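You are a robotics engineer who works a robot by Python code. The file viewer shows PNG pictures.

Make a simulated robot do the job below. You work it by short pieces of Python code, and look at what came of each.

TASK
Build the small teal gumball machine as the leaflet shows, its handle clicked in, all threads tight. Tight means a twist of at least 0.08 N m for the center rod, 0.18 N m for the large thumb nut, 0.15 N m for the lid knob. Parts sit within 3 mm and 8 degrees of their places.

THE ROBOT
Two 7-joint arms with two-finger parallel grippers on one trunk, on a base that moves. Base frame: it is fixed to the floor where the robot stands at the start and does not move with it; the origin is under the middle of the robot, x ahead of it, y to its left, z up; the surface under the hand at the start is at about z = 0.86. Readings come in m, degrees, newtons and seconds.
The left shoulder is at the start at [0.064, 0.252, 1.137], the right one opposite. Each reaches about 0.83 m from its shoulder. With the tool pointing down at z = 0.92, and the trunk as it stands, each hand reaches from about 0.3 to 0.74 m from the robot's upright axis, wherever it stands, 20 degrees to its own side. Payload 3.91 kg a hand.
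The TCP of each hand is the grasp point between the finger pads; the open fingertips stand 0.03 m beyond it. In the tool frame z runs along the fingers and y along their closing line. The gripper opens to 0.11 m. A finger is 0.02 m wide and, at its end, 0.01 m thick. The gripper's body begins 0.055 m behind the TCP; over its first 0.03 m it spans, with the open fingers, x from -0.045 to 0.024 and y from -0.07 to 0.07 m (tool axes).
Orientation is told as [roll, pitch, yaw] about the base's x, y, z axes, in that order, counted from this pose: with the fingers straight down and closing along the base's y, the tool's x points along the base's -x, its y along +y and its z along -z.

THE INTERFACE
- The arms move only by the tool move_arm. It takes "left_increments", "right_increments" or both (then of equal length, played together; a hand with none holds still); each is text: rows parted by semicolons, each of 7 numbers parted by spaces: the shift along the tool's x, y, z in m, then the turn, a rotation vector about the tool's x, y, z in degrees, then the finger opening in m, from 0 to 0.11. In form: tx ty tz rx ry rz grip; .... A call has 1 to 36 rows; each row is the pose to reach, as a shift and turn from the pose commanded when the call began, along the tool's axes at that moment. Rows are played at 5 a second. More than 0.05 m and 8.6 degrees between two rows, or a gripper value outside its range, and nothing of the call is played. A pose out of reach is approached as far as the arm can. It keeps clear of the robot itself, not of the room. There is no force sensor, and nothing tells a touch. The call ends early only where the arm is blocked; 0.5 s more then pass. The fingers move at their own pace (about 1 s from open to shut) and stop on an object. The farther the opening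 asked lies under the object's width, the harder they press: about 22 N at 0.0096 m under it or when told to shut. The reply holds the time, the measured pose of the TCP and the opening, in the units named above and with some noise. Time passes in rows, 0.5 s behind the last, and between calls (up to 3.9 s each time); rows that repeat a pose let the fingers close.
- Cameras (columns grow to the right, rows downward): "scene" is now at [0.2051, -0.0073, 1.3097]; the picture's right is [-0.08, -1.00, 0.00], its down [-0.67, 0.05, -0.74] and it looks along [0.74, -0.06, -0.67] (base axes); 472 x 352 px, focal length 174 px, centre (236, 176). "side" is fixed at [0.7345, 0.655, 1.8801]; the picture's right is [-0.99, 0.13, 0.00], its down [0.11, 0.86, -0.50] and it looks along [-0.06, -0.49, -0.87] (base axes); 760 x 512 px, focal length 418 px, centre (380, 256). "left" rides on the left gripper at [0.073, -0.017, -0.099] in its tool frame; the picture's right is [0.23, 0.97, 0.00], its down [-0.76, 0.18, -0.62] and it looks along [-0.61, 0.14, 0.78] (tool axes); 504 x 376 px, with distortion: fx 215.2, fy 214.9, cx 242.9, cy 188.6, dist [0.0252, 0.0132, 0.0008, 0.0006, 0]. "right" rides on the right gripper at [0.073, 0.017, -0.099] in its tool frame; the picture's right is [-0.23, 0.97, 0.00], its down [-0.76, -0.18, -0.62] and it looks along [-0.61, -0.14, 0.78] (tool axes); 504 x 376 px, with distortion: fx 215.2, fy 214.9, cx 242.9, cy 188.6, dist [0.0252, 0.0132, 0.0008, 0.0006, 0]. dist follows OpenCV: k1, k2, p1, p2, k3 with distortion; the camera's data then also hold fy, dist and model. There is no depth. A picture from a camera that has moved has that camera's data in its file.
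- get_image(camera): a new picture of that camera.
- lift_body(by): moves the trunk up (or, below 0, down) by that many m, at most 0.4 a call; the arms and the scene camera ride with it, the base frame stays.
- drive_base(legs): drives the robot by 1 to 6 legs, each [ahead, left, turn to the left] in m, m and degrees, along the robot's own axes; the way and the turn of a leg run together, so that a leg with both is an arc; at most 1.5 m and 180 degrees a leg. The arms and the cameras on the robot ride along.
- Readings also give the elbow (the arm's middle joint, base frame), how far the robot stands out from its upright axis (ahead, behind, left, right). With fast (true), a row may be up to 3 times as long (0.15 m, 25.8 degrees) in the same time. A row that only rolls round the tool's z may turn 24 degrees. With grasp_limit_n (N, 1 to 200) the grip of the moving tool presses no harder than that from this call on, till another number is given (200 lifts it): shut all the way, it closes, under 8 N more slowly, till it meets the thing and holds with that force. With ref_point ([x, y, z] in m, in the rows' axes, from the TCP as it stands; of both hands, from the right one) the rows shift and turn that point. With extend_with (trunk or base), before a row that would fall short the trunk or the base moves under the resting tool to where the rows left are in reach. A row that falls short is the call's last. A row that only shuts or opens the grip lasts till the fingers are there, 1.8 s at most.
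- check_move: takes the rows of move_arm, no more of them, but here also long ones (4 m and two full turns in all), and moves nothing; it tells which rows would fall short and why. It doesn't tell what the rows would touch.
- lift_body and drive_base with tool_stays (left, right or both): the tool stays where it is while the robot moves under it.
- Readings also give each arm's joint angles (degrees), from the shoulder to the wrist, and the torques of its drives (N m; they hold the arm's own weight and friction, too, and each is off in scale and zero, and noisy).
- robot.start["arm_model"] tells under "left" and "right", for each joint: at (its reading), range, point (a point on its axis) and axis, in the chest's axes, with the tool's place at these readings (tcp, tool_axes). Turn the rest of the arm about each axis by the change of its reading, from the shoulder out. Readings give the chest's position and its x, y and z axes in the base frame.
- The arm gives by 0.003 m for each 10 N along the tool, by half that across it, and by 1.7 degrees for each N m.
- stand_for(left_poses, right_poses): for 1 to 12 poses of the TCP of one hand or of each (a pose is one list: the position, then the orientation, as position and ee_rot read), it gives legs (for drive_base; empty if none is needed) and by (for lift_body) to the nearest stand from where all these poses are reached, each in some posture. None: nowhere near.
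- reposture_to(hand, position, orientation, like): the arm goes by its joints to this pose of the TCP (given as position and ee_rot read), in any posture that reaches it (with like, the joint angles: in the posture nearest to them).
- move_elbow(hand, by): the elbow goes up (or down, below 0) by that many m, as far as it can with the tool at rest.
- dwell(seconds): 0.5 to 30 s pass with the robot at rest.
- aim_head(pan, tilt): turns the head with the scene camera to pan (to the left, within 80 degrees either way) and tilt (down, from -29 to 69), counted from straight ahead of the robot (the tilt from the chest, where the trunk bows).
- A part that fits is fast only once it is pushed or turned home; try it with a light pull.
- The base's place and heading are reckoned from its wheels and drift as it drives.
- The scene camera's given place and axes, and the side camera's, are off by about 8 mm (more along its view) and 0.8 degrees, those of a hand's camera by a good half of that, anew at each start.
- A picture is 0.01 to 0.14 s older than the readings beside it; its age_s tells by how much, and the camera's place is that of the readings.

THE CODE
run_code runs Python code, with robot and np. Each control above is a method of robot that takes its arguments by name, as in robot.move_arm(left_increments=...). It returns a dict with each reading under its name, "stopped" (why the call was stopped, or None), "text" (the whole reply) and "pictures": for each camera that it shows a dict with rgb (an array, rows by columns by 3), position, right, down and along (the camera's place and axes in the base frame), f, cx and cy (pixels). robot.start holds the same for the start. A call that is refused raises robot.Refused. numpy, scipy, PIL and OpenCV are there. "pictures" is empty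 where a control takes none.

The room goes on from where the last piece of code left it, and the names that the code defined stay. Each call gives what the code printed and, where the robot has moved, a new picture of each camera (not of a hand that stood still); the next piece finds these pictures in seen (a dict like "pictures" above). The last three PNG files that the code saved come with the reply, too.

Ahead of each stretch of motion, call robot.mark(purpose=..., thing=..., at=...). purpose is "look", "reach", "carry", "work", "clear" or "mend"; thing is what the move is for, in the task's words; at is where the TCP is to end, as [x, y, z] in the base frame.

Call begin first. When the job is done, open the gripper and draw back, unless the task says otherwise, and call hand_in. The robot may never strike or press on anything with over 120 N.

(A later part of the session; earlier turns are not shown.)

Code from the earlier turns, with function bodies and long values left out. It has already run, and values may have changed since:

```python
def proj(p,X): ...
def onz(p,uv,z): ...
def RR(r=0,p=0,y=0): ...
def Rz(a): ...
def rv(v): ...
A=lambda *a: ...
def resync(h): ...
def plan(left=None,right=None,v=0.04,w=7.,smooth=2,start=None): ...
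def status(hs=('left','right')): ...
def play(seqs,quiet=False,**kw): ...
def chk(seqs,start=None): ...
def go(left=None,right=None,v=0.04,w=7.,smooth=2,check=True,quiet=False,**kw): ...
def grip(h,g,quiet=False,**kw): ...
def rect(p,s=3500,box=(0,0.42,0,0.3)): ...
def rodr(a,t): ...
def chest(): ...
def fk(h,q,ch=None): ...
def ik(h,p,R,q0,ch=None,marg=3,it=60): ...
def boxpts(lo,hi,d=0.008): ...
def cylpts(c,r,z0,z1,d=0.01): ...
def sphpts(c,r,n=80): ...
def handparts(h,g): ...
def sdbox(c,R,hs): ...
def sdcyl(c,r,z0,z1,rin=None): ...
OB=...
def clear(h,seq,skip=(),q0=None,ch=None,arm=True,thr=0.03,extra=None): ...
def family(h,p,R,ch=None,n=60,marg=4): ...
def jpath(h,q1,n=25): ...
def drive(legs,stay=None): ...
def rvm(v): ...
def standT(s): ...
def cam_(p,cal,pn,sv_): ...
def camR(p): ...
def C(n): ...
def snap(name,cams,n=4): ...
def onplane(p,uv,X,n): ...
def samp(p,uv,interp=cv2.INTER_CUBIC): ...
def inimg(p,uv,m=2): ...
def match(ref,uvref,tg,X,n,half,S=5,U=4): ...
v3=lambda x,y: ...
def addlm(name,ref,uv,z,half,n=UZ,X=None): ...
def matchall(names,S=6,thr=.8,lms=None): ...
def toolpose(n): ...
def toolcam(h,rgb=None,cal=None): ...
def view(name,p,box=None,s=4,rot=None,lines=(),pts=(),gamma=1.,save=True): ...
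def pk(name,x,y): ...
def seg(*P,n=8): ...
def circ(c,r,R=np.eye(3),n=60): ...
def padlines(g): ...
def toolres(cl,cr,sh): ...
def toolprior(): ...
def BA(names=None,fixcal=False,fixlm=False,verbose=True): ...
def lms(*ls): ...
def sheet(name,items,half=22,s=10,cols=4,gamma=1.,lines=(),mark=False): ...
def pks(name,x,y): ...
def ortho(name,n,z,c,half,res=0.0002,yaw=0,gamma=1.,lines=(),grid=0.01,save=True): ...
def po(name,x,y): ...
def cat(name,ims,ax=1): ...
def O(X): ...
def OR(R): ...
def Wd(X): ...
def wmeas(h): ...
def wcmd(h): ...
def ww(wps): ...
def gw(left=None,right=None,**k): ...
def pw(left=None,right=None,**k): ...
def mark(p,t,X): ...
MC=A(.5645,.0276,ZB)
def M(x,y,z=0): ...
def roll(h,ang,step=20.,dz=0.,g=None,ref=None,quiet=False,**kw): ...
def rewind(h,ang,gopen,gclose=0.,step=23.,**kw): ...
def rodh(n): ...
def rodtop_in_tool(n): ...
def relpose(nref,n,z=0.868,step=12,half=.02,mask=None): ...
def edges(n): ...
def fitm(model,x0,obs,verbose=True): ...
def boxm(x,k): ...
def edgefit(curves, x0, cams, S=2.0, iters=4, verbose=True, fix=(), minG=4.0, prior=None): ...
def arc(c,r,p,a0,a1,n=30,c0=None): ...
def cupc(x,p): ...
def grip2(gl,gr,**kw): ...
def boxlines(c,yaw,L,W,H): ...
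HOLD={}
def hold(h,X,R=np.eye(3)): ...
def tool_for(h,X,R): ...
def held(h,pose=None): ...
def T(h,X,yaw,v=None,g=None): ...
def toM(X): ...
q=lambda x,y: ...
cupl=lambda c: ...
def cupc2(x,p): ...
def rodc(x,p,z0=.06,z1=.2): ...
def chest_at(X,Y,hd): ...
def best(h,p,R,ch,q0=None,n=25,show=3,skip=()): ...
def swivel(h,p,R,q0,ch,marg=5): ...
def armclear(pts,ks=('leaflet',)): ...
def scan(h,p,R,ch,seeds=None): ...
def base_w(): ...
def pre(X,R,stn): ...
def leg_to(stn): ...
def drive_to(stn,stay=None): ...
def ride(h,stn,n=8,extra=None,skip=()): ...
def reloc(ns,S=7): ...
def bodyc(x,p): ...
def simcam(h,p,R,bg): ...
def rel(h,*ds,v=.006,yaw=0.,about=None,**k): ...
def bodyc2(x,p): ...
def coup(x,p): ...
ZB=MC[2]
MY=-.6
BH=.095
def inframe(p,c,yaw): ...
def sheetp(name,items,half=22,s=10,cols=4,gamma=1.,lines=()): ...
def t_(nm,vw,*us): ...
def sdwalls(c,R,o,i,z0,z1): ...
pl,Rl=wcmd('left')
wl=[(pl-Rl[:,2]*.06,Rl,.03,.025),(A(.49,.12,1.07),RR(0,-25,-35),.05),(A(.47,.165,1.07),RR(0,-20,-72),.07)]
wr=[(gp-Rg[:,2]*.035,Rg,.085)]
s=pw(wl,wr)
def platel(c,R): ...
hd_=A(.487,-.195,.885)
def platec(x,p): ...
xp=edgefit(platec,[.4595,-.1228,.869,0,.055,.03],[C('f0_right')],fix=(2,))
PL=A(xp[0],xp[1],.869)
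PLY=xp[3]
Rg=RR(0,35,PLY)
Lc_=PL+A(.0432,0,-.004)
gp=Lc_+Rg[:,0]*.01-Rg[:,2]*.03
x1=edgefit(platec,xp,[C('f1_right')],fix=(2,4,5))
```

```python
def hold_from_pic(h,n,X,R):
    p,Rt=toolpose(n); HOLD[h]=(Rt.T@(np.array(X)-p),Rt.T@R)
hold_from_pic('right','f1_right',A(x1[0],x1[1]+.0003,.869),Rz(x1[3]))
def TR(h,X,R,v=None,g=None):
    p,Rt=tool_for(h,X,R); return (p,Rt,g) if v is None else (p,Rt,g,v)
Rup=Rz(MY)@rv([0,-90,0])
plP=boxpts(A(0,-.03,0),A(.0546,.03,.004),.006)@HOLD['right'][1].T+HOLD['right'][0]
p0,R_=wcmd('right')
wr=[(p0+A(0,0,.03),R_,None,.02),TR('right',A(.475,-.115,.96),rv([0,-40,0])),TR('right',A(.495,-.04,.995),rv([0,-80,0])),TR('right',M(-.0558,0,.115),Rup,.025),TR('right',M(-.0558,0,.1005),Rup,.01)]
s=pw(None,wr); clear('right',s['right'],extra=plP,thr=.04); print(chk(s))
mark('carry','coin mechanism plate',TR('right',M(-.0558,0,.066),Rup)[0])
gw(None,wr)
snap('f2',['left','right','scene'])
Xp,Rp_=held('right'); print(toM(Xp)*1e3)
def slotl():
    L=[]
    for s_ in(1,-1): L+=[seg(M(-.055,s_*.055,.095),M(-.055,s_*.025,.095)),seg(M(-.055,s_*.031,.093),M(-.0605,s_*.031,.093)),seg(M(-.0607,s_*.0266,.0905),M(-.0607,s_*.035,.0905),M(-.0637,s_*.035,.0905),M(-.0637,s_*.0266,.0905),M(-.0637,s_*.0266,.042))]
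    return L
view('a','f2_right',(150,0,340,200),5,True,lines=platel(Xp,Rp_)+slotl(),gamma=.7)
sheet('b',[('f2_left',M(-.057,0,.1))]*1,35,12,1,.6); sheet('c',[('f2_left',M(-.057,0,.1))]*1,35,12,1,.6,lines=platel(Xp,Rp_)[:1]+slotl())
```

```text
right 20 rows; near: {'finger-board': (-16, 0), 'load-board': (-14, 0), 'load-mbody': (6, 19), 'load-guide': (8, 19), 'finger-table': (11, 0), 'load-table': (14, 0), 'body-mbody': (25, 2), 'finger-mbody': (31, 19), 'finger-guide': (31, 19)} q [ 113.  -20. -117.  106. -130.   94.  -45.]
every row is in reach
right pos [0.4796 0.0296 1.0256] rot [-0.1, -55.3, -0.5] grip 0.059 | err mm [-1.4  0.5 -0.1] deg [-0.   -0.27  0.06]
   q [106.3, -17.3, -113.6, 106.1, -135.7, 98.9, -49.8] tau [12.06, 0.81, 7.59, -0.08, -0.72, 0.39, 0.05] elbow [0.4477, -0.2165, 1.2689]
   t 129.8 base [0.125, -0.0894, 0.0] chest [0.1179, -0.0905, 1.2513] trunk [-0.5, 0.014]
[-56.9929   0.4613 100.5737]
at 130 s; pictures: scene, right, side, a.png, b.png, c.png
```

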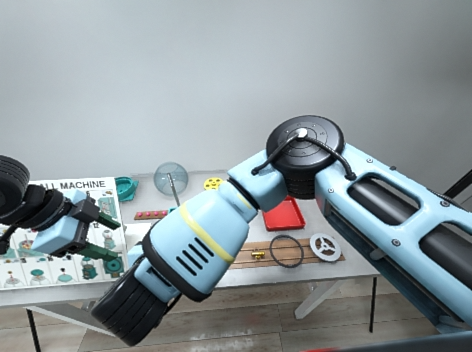

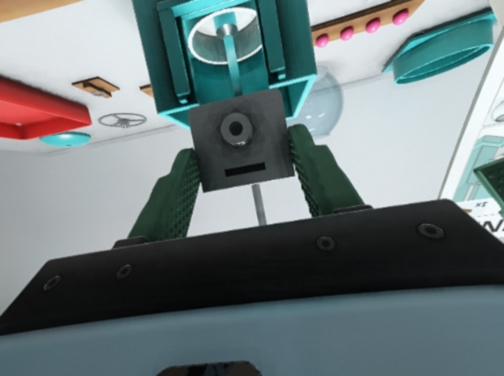

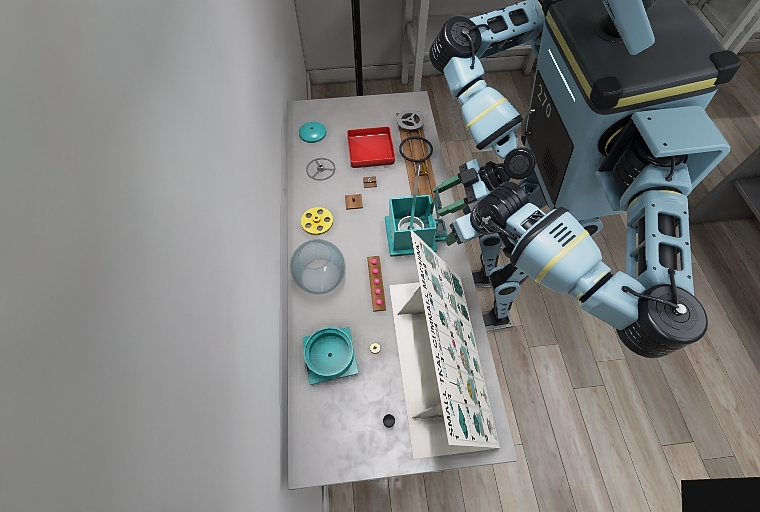

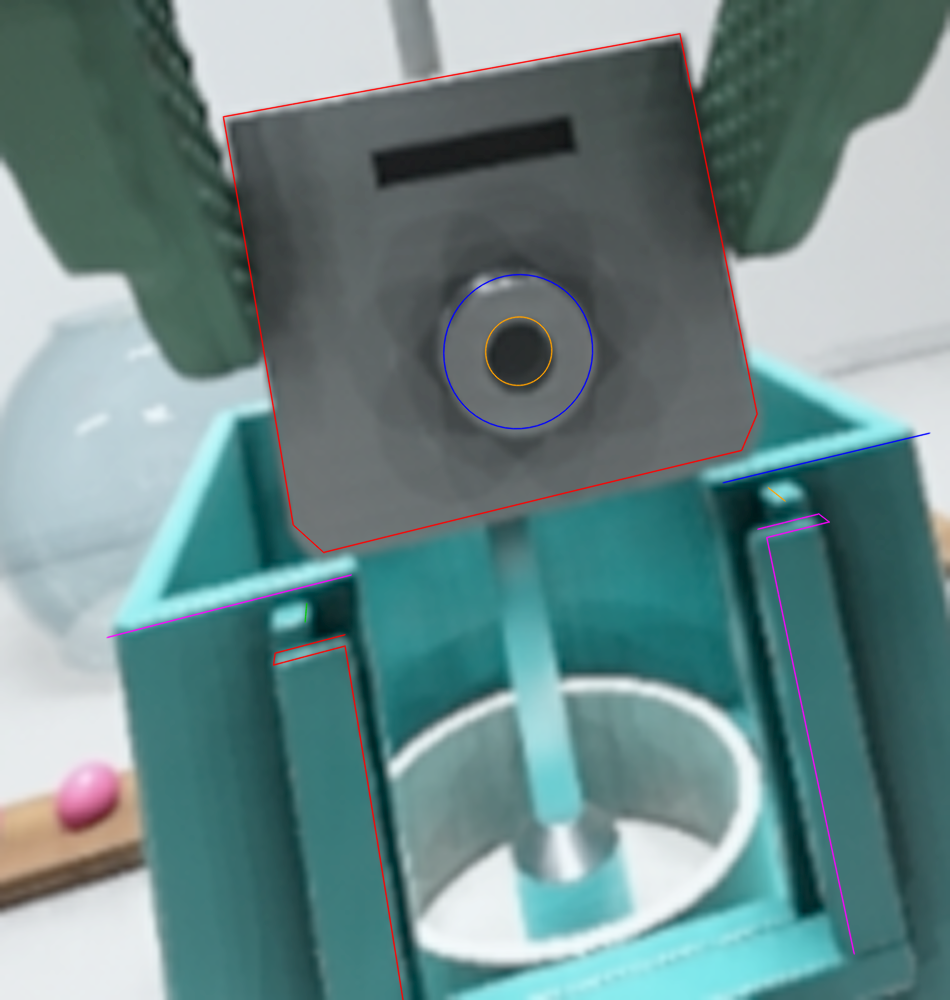

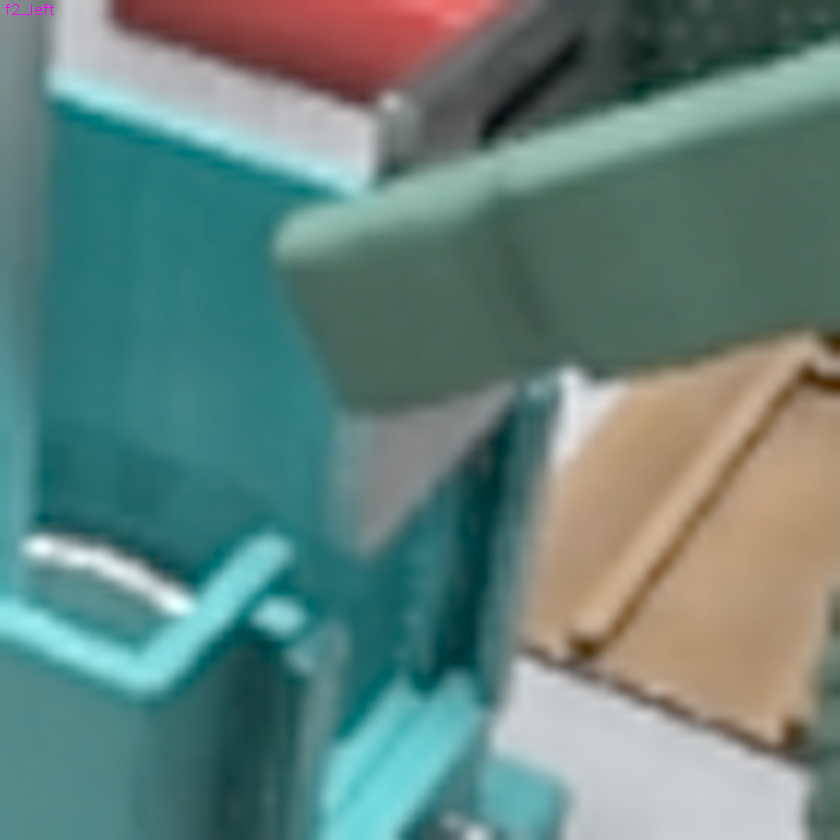

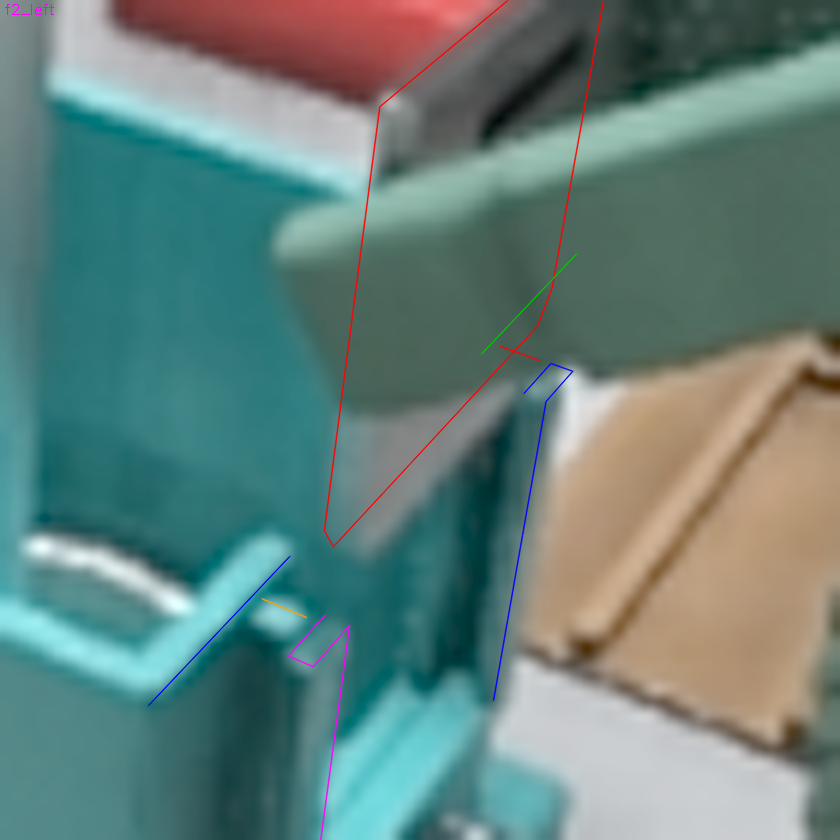

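```python
pR,pL=C('f2_right'),C('f2_left')
def plate6(x,p):
    c=M(*x[:3]); R=Rz(MY+x[3])@rv([x[5],-90+x[4],0]); f=lambda u,v,w=.004:c+R@A(u,v,w); Hh,Ww=.0546,.03
    if p['cam']=='left': return [seg(f(0,.024),f(0,-.01),n=12),seg(f(.005,Ww),f(.018,Ww),n=6),seg(f(.005,Ww,0),f(.018,Ww,0),n=6),seg(f(.047,Ww,0),f(.053,Ww,0),n=4),seg(f(Hh,.028,0),f(Hh,.0,0),n=10)]
    return [seg(f(0,.025),f(0,-.025),n=20),seg(f(Hh,.028,0),f(Hh,-.028,0),n=20),seg(f(.005,Ww),f(.024,Ww),n=12),seg(f(.005,-Ww),f(.024,-Ww),n=12),seg(f(.049,Ww),f(.054,Ww),n=5),seg(f(.049,-Ww),f(.054,-Ww),n=5),circ(f(.02,0,.0118),.004,R,16)]
def front6(x,p):
    c=M(*x[:3]); R=Rz(MY+x[3]); f=lambda a,b,z:c+R@A(a,b,z); o,i,H=.055,.0504,.095
    if p['cam']=='left': return [seg(f(-.05,o,H),f(.04,o,H),n=20),seg(f(-.045,i,H),f(.04,i,H),n=20),seg(f(-o,.028,H),f(-o,.052,H),n=10),seg(f(-i,.028,H),f(-i,.047,H),n=10),seg(f(-.05,o,0),f(.05,o,0),n=20),seg(f(o,o,.005),f(o,o,.07),n=20),seg(f(-o,o,.005),f(-o,o,.09),n=20),seg(f(-.03,-o,H),f(.04,-o,H),n=20),seg(f(-.03,-i,H),f(.04,-i,H),n=20)]
    L=[]
    for s_ in(1,-1): L+=[seg(f(-o,s_*o,.04),f(-o,s_*o,.09),n=15),seg(f(-o,s_*.036,H),f(-o,s_*.052,H),n=10),seg(f(-.045,s_*o,H),f(.02,s_*o,H),n=15),seg(f(-.045,s_*i,H),f(.02,s_*i,H),n=15)]
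    return L
res={}
for p in(pR,pL):
    xf=edgefit(front6,[.002 if p is pR else 0,0,0,0],[p],S=3); xq=edgefit(plate6,[-.0565 if p is pR else -.0598,0.0005,.1,0,0,0],[p],S=1.6,fix=(3,4,5) if p is pR else (1,3,4,5)); res[p['cam']]=(xf,xq)
    print(p['cam'],'plate rel. body',(xq[:3]-xf[:3])*1e3)
view('a','f2_right',(150,0,340,200),5,True,lines=plate6(res['right'][1],pR)+front6(res['right'][0],pR),gamma=.7)
sheet('c',[('f2_left',M(-.03,0,.08))]*1,55,9,1,.6,lines=plate6(res['left'][1],pL)+front6(res['left'][0],pL))
```

```text
[ 0.0046  0.0001 -0.0003 -0.2915] n 77 med 0.17
[-0.0591  0.0007  0.0999  0.      0.      0.    ] n 88 med 0.17
right plate rel. body [-63.6718   0.5934 100.1816]
[ 0.0005 -0.0022 -0.0009 -0.1755] n 128 med 0.14
[-0.061   0.0005  0.1007  0.      0.      0.    ] n 38 med 0.07
left plate rel. body [-61.5229   2.7153 101.6218]
at 130 s; pictures: a.png, c.png
```

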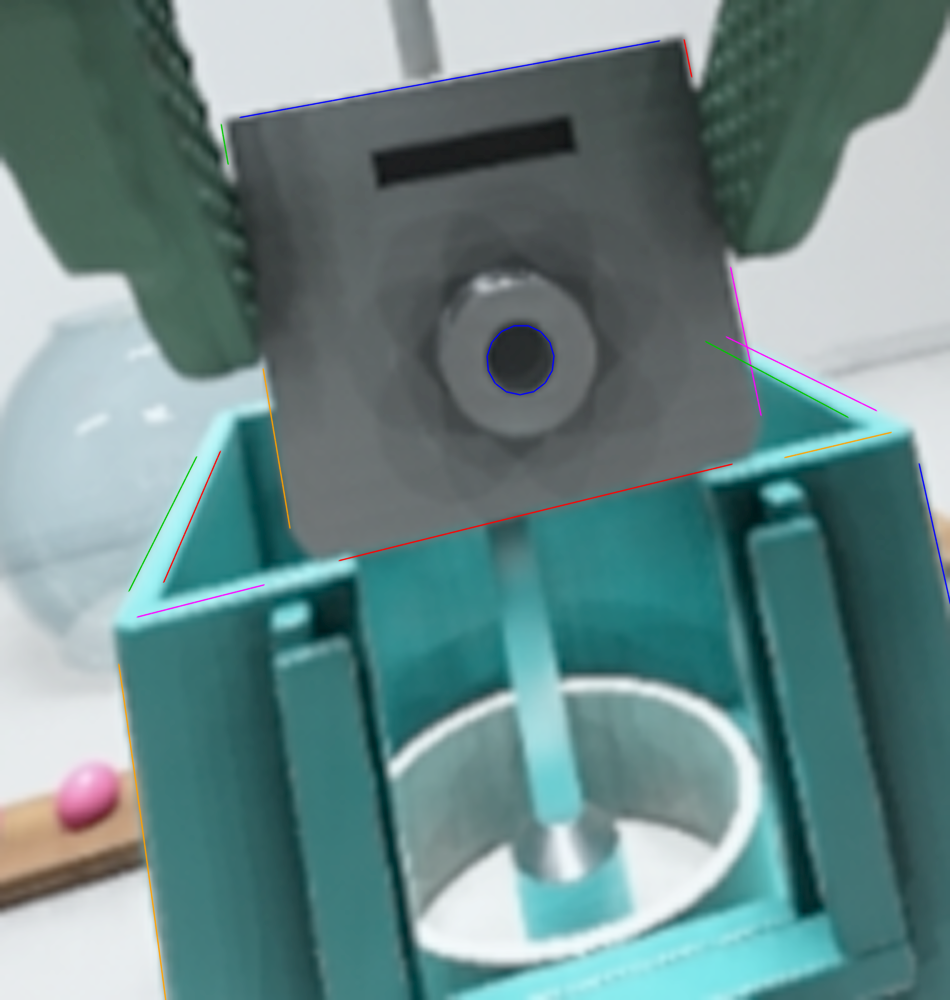

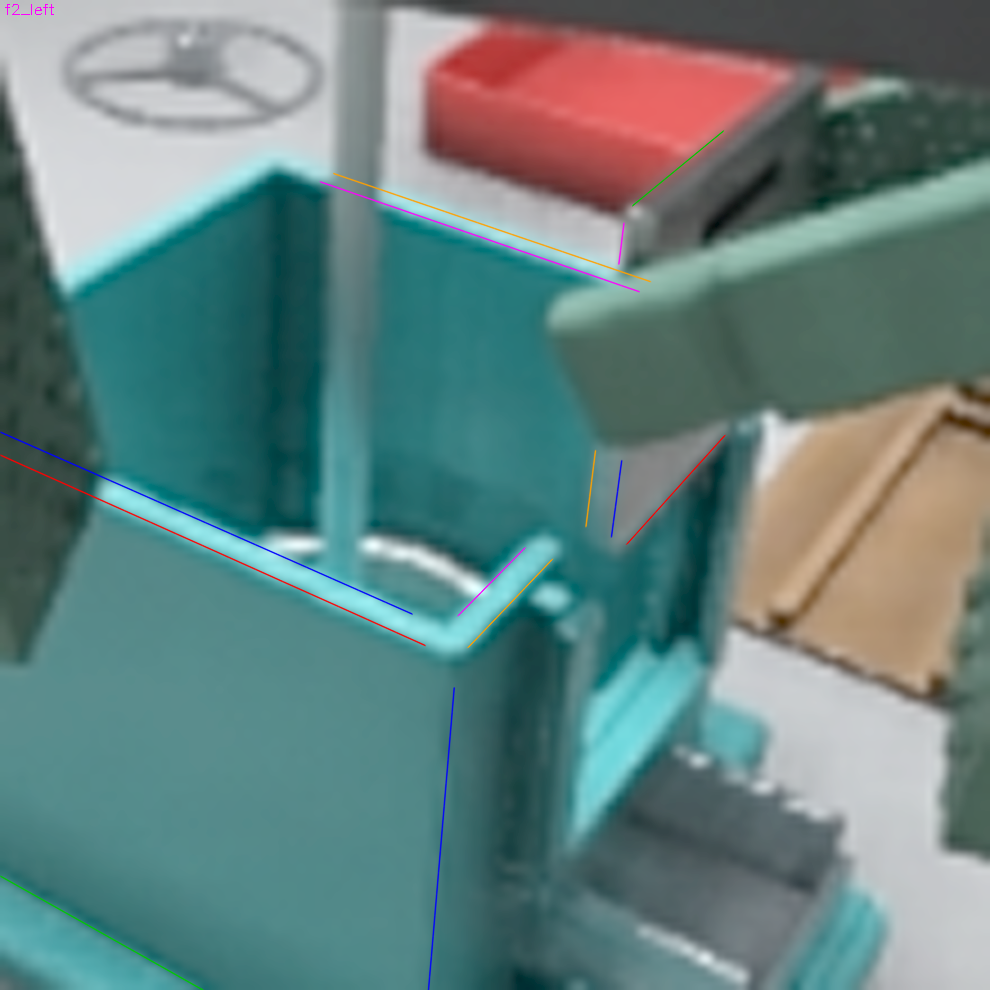

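```python
rel('right',Rz(MY)@A(.0054,-.0005,-.003),v=.004,yaw=-.2,about=M(-.06,0,.1))
snap('f3',['left','right'])
pR,pL=C('f3_right'),C('f3_left')
for p in(pR,pL):
    xf,xq=res[p['cam']]; xf=edgefit(front6,xf+(A(-.002,0,0,0) if p is pR else 0),[p],S=3); xq=xq+A(.0054 if p is pL else .003,-.0005,-.003,0,0,0)
    if p is pL: xq[1]=xf[1]
    xq=edgefit(plate6,xq,[p],S=2,fix=(3,4,5) if p is pR else (1,3,4,5)); res[p['cam']]=(xf,xq)
    print(p['cam'],'plate rel. body',(xq[:3]-xf[:3])*1e3)
view('a','f3_right',(150,40,340,200),5,True,gamma=.7)
im1=view('x',pL,None,1,save=False); c=np.round(proj(pL,M(-.057,0,.1))).astype(int); bx=(c[0]-30,c[1]-30,c[0]+30,c[1]+30)
cat('b',[view('b0',pL,bx,13,True,gamma=.6,save=False),view('b1',pL,bx,13,True,gamma=.6,save=False,lines=plate6(res['left'][1],pL)+front6(res['left'][0],pL))])
```

```text
right pos [0.4844 0.0294 1.0209] rot [-0.1, -55.2, -0.5] grip 0.059 | err mm [-2.   0.7 -1.8] deg [-0.   -0.17  0.26]
   q [106.1, -17.1, -114.1, 105.4, -136.1, 98.1, -50.1] tau [12.17, 1.1, 7.61, -0.29, -0.77, 0.34, 0.03] elbow [0.4468, -0.2196, 1.2676]
   t 130.8 base [0.125, -0.0894, 0.0] chest [0.118, -0.0907, 1.2513] trunk [-0.5, 0.014]
[ 0.0055 -0.0011 -0.0012  0.0699] n 90 med 0.23
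[-0.0532 -0.0011  0.0963  0.      0.      0.    ] n 90 med 0.19
right plate rel. body [-58.7242   0.0171  97.5319]
[ 0.0005 -0.0024 -0.0009 -0.1923] n 132 med 0.17
[-0.0552 -0.0024  0.0957  0.      0.      0.    ] n 36 med 0.13
left plate rel. body [-55.7159   0.      96.6613]
at 131 s; pictures: scene, right, side, a.png, b.png
```

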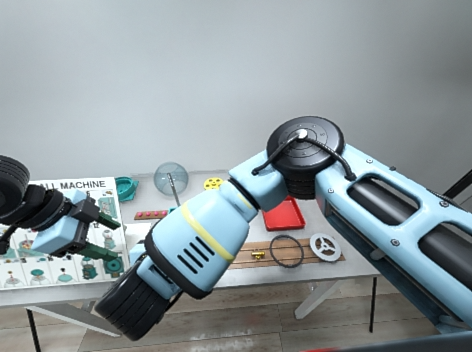

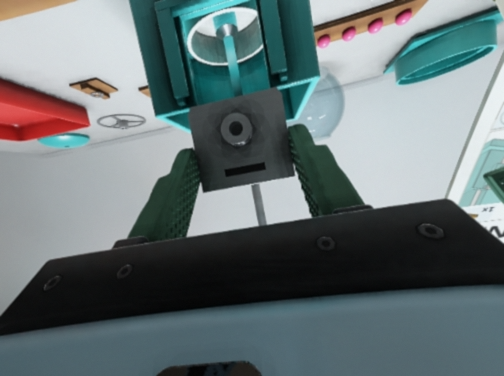

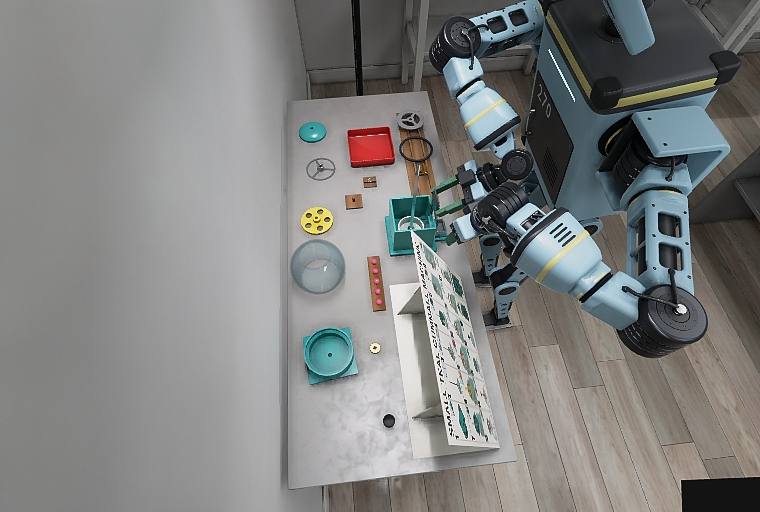

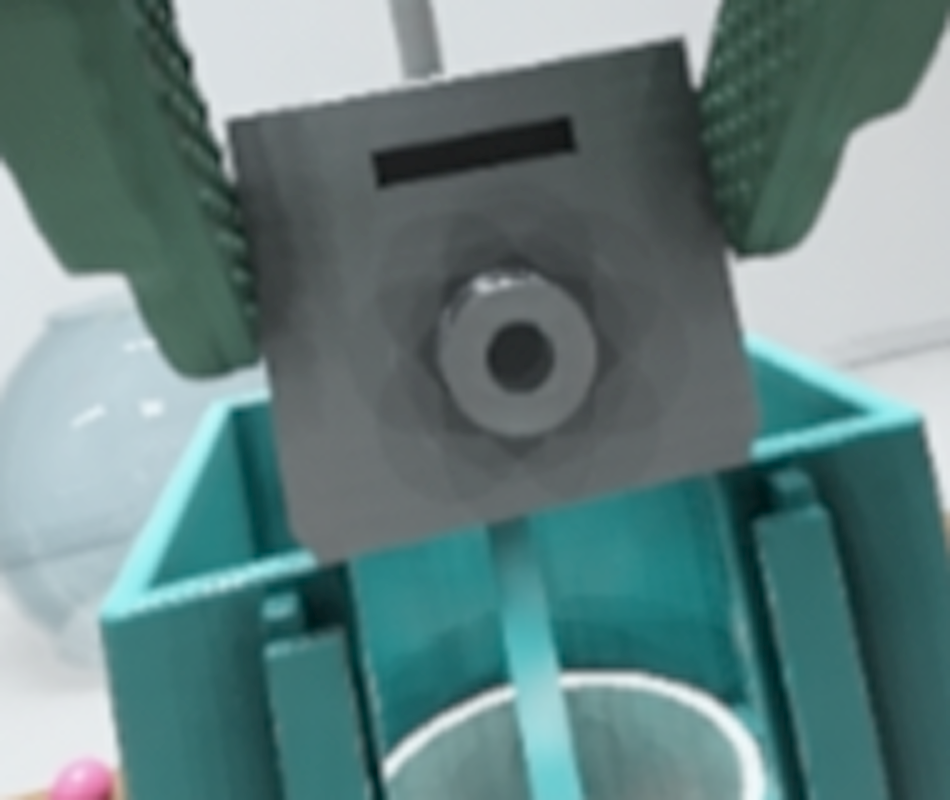

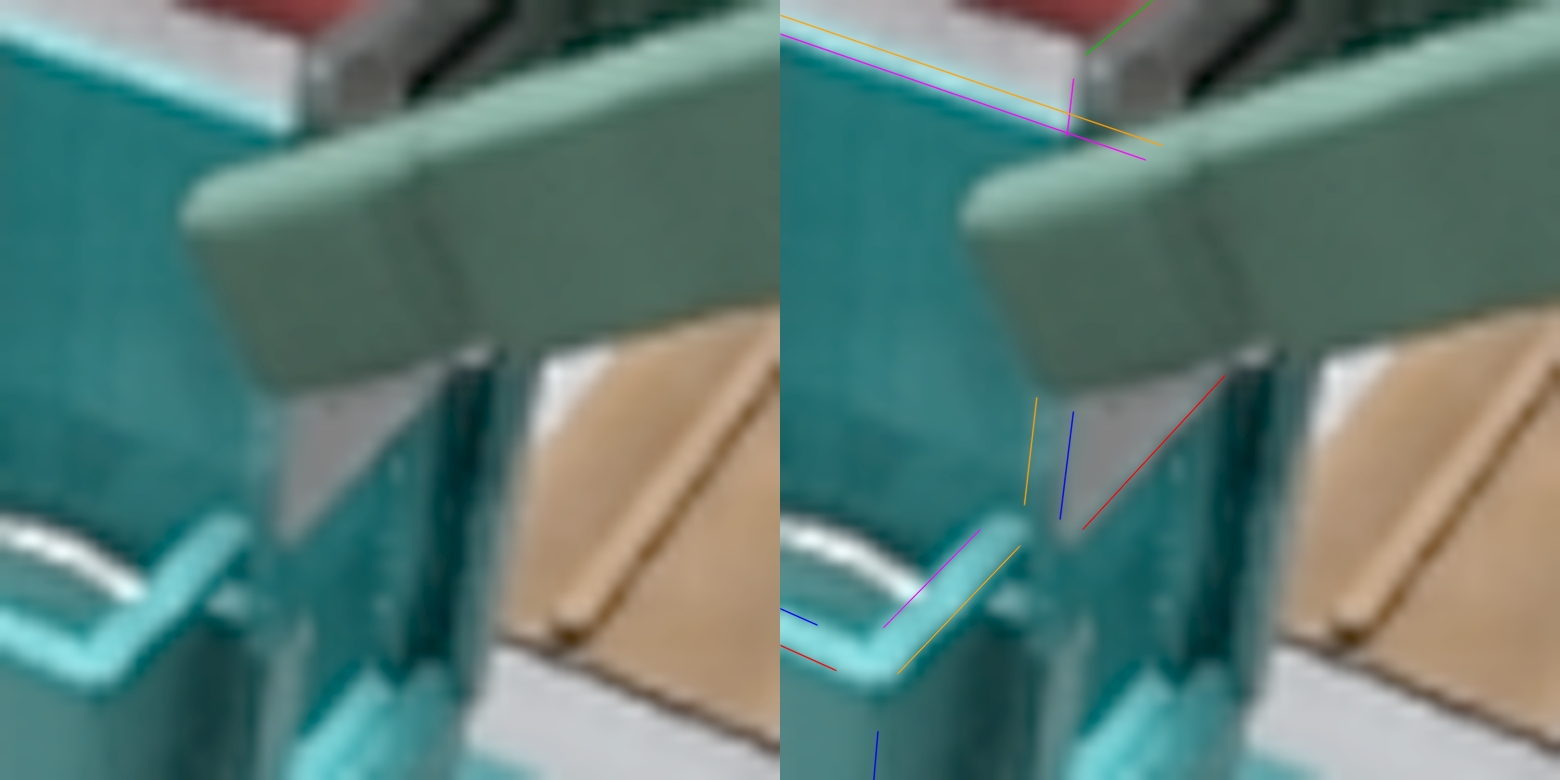

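```python
rel('right',A(.0005,0,-.002),A(.0005,0,-.011),v=.003)
snap('f4',['left','right'])
cat('a',[view('a0','f4_right',(150,40,340,200),4,True,gamma=.7,save=False),view('b0','f4_left',(c[0]-40,c[1]-45,c[0]+40,c[1]+35),8,True,gamma=.6,save=False)])
```

```text
right pos [0.4853 0.0284 1.0184] rot [0.1, -56.4, -0.8] grip 0.0589 | err mm [-1.6 -0.3  6.7] deg [ 0.09 -1.37  0.13]
   q [105.5, -17.7, -115.2, 104.8, -137.2, 98.3, -49.3] tau [5.89, -0.36, 3.45, 0.68, 1.37, -1.68, 0.09] elbow [0.4488, -0.2179, 1.2633]
   t 132.4 base [0.125, -0.0894, 0.0] chest [0.1166, -0.0913, 1.2528] trunk [-0.5, 0.014]
at 132 s; pictures: scene, right, side, a.png
```

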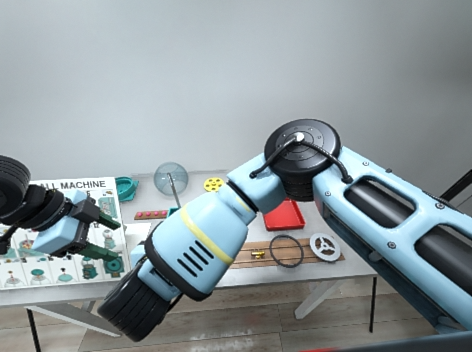

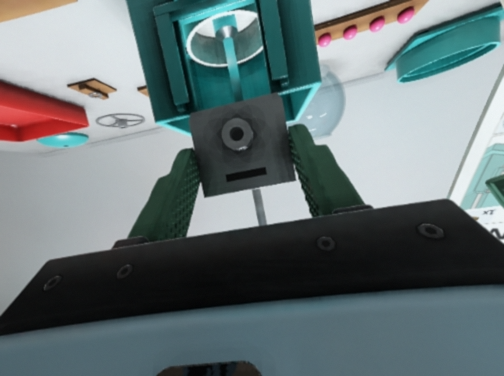

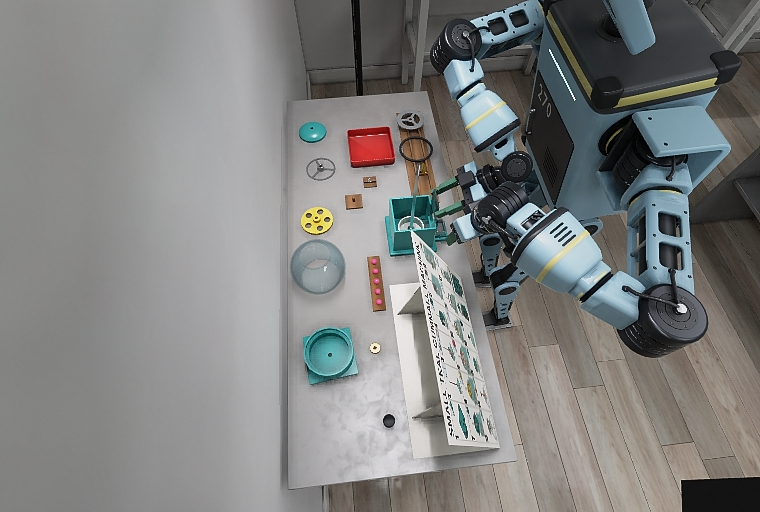

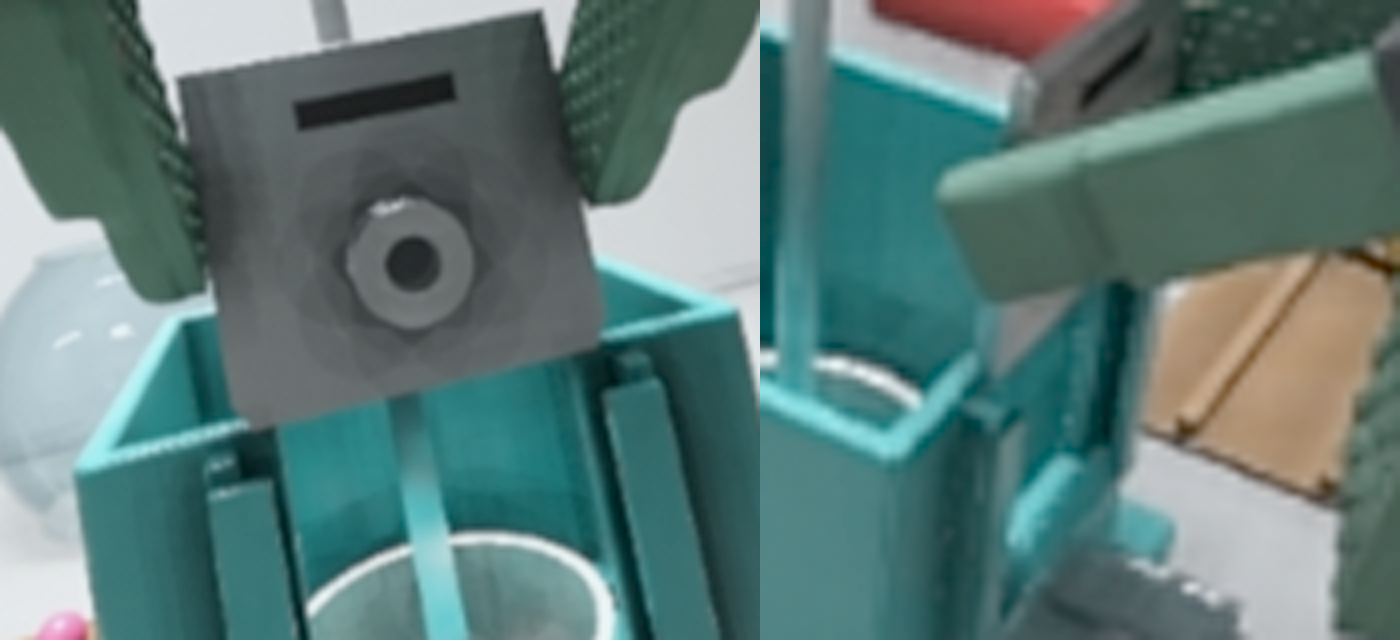

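```python
mark('mend','coin mechanism plate',wcmd('right')[0]+A(-.0013,0,.008))
rel('right',A(0,0,.008),A(-.0013,0,.0085),v=.004)
snap('f5',['left','right'])
pR,pL=C('f5_right'),C('f5_left')
for p in(pL,pR):
    xf,xq=res[p['cam']]; xf=edgefit(front6,xf,[p],S=3); xq=xq+A(-.001,0,.0005,0,0,0)
    if p is pL: xq[1]=xf[1]
    else: xq[4]=res['left'][1][4]
    xq=edgefit(plate6,xq,[p],S=2.5,fix=(3,4,5) if p is pR else (1,3,5)); res[p['cam']]=(xf,xq)
    print(p['cam'],'plate rel. body',(xq[:3]-xf[:3])*1e3)
bx=(c[0]-30,c[1]-30,c[0]+30,c[1]+40)
cat('b',[view('b0',pL,bx,12,True,gamma=.6,save=False),view('b1',pL,bx,12,True,gamma=.6,save=False,lines=plate6(res['left'][1],pL)+front6(res['left'][0],pL))])
view('a','f5_right',(150,40,340,200),5,True,gamma=.7,lines=plate6(res['right'][1],pR)+front6(res['right'][0],pR));
```

```text
right pos [0.4837 0.0295 1.0205] rot [-0.1, -55.2, -0.5] grip 0.059 | err mm [-1.9  0.8  0.3] deg [-0.   -0.17  0.26]
   q [106.0, -17.1, -114.4, 105.5, -136.2, 98.0, -49.8] tau [12.44, 0.97, 7.91, -0.26, -0.71, 0.44, 0.08] elbow [0.4466, -0.221, 1.2677]
   t 133.7 base [0.125, -0.0894, 0.0] chest [0.1174, -0.0909, 1.2517] trunk [-0.5, 0.014]
[ 0.0008 -0.0014 -0.0007 -0.1719] n 131 med 0.18
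[-0.0557 -0.0014  0.0975  0.      0.0551  0.    ] n 32 med 0.07
left plate rel. body [-56.4427   0.      98.1976]
[ 0.0048 -0.0005 -0.0019  0.3686] n 90 med 0.19
[-0.0538 -0.0013  0.0961  0.      0.0551  0.    ] n 85 med 0.23
right plate rel. body [-58.5632  -0.7432  98.0722]
at 134 s; pictures: scene, side, b.png, a.png
```

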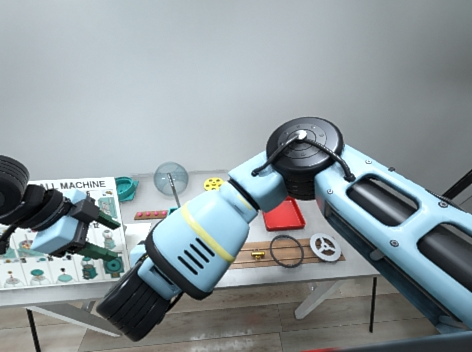

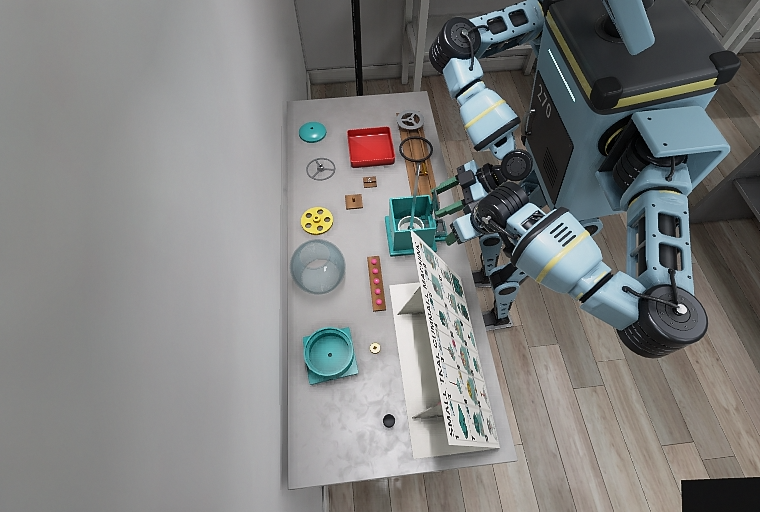

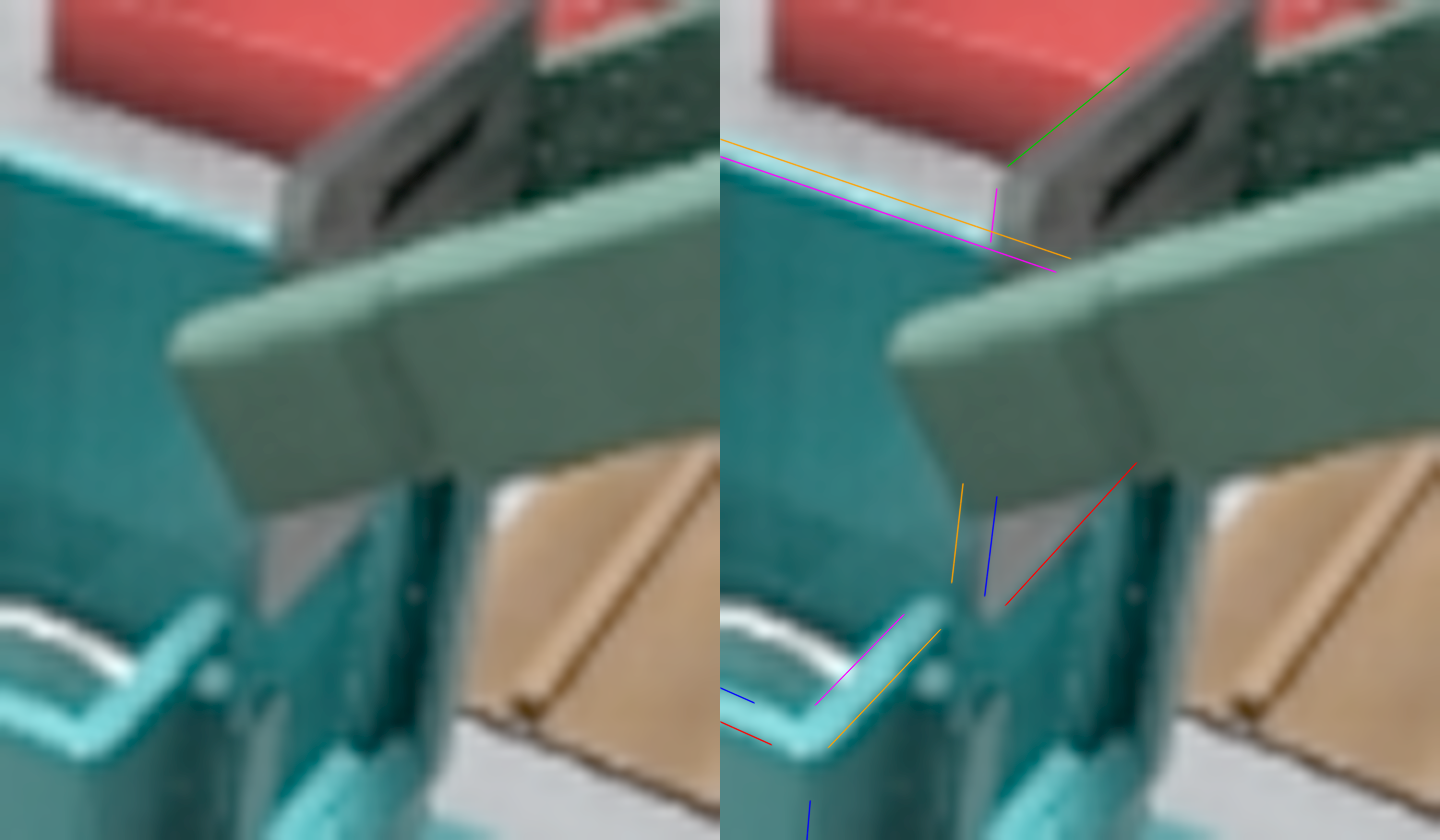

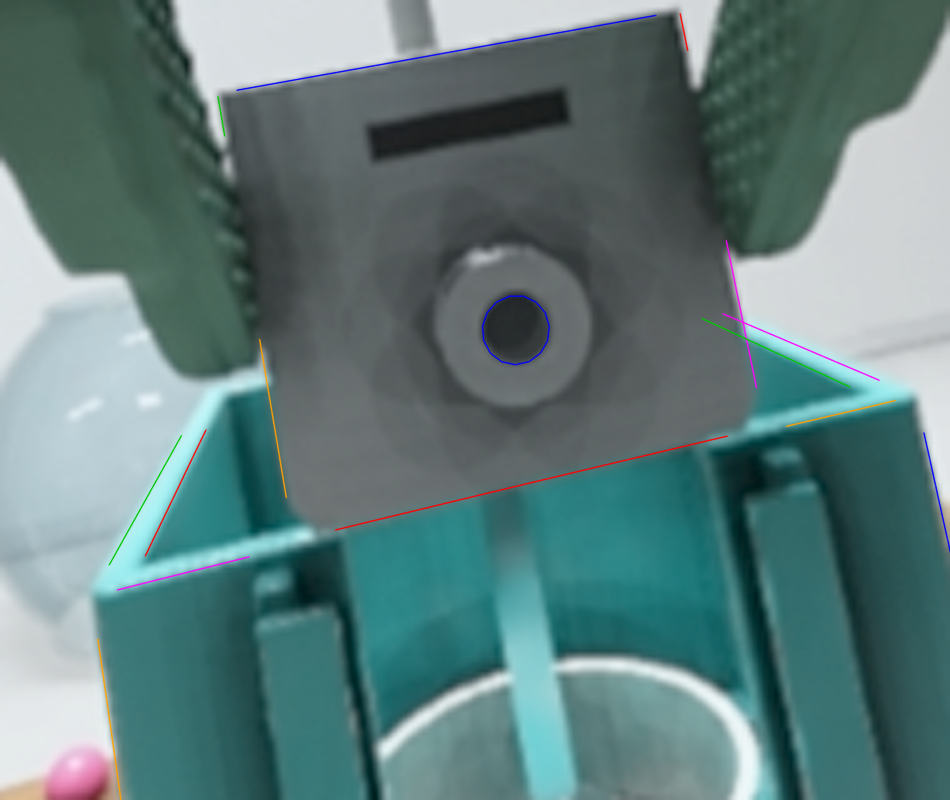

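```python
rel('right',A(-.0012,.0003,-.0005),A(-.0012,.0003,-.0047),v=.003)
snap('f6',['left','right'])
pR,pL=C('f6_right'),C('f6_left')
cat('b',[view('b0',pL,bx,12,True,gamma=.6,save=False),view('b1',pR,(170,55,310,125),6,True,gamma=.6,save=False).repeat(2,0)])
view('a',pR,(160,50,320,150),8,True,gamma=.6);
```

```text
right pos [0.4845 0.0293 1.0164] rot [-0.1, -55.2, -0.6] grip 0.059 | err mm [0.1 0.3 0.9] deg [-0.   -0.17  0.16]
   q [105.6, -17.5, -114.9, 105.1, -136.5, 97.8, -49.5] tau [11.91, 0.19, 7.63, -0.29, -0.73, 0.39, 0.07] elbow [0.4491, -0.2166, 1.2657]
   t 134.8 base [0.125, -0.0894, 0.0] chest [0.1174, -0.0911, 1.2518] trunk [-0.5, 0.014]
at 135 s; pictures: scene, right, side, b.png, a.png
```

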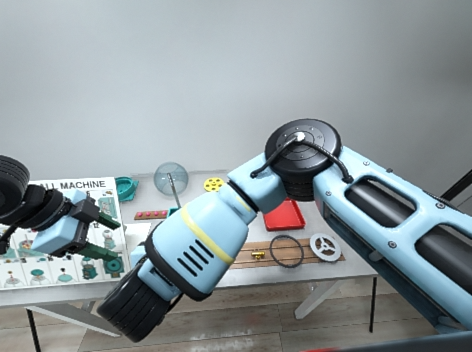

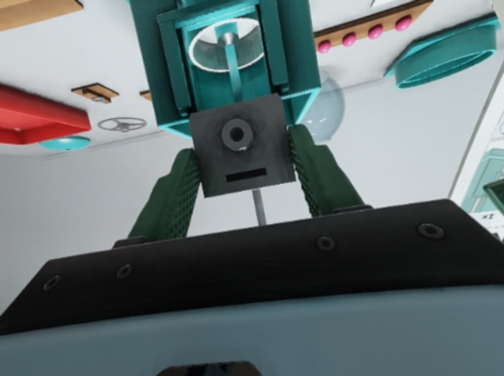

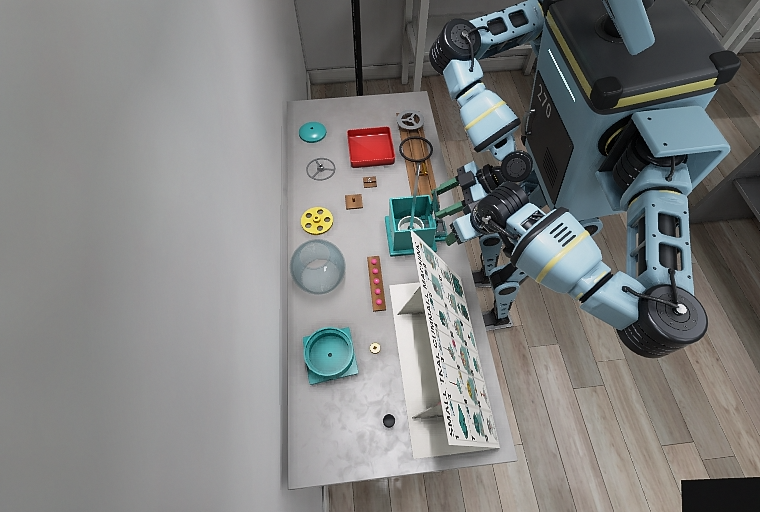

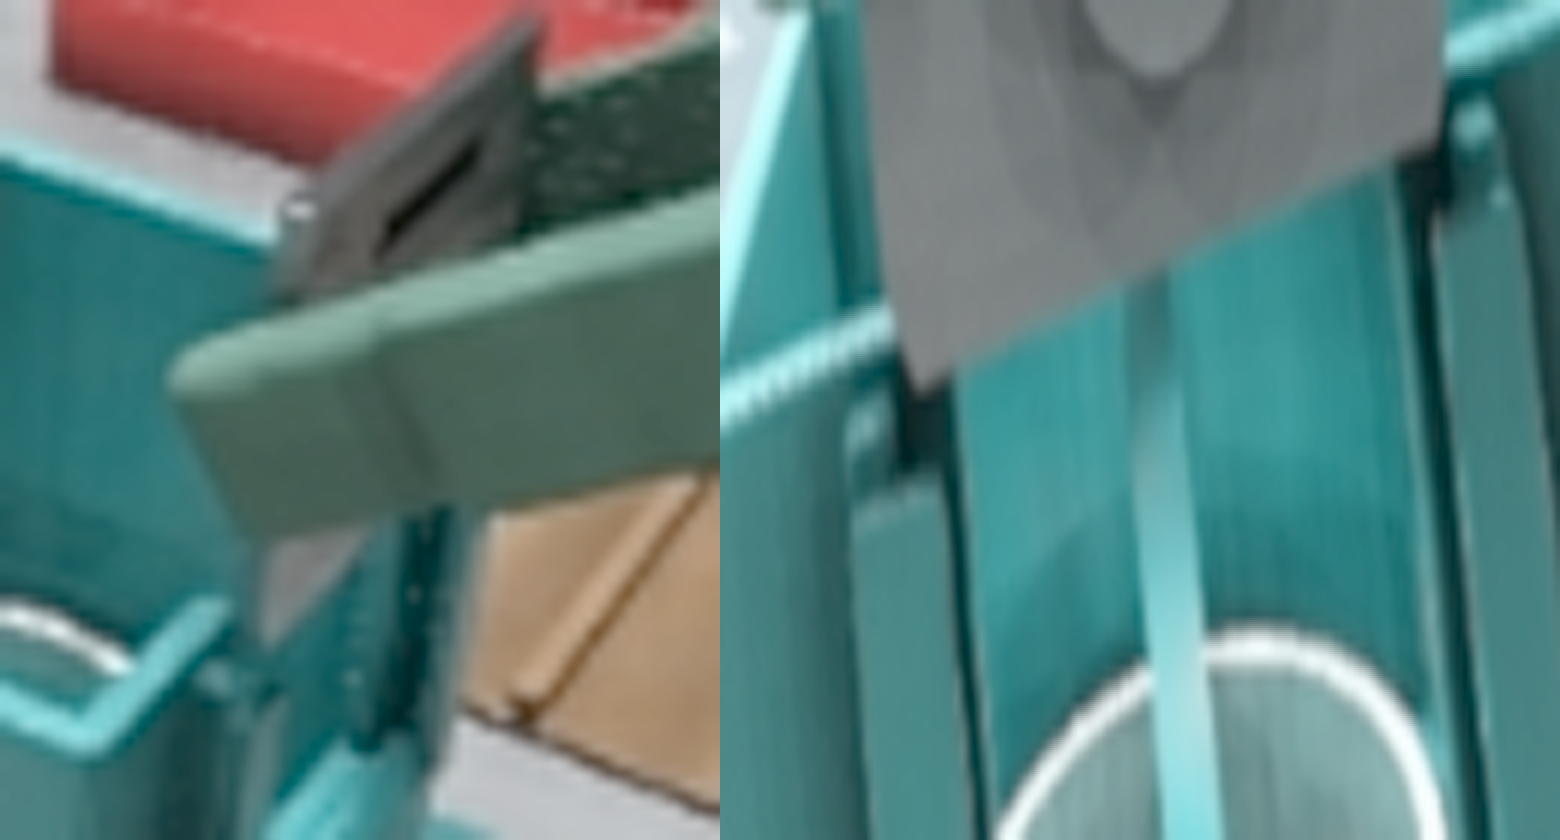

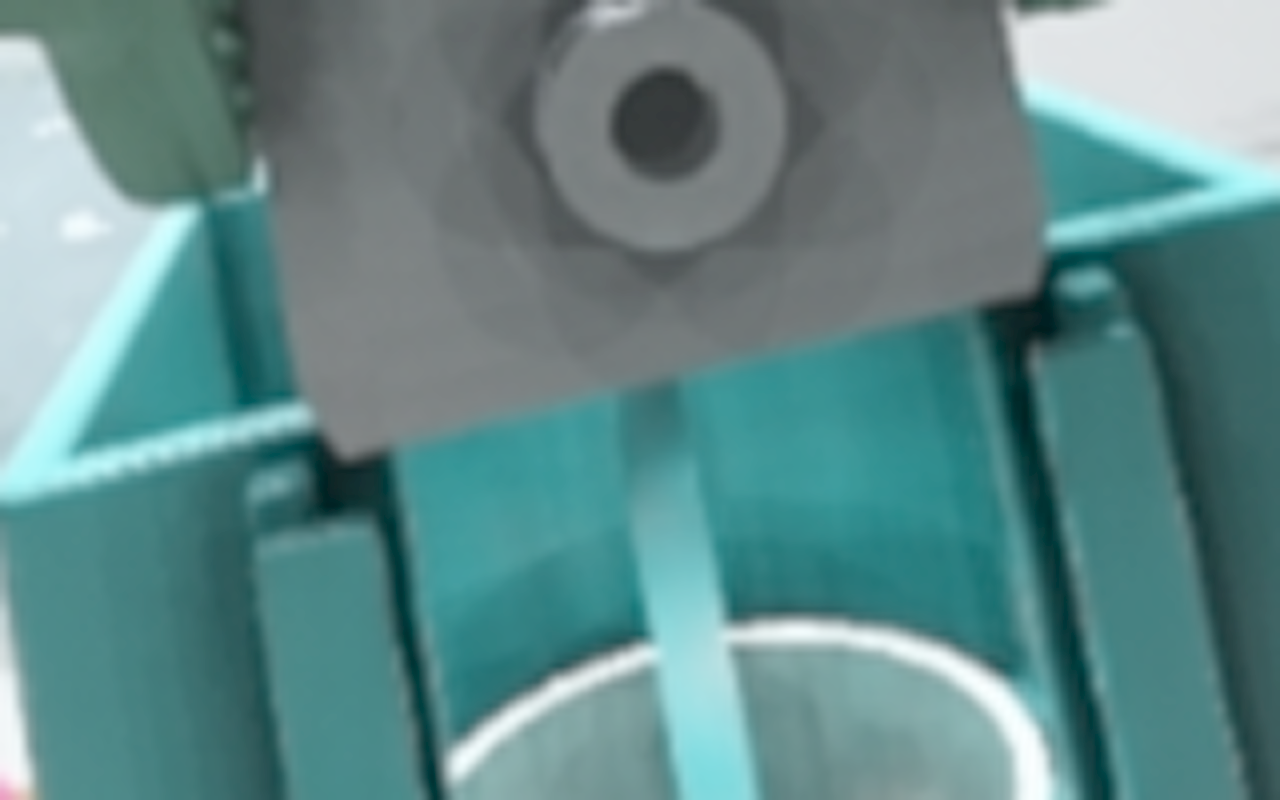

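```python
rel('right',A(-.0008,0,-.0005),A(-.0008,0,-.0035),v=.003)
snap('f7',['left','right'])
pR,pL=C('f7_right'),C('f7_left')
cat('b',[view('b0',n,bx,10,True,gamma=.6,save=False) for n in['f6_left','f7_left']])
view('a',pR,(160,50,320,150),8,True,gamma=.6);
```

```text
right pos [0.4826 0.0289 1.0125] rot [-0.1, -55.2, -0.6] grip 0.059 | err mm [-1.  -0.1  0.5] deg [-0.   -0.17  0.16]
   q [104.1, -17.1, -114.4, 105.1, -138.0, 99.1, -50.3] tau [11.59, -0.39, 7.27, -0.09, -0.64, 0.24, 0.04] elbow [0.4497, -0.2208, 1.2563]
   t 136.0 base [0.125, -0.0894, 0.0] chest [0.1196, -0.0915, 1.2509] trunk [-0.5, 0.014]
at 136 s; pictures: scene, right, side, b.png, a.png
```

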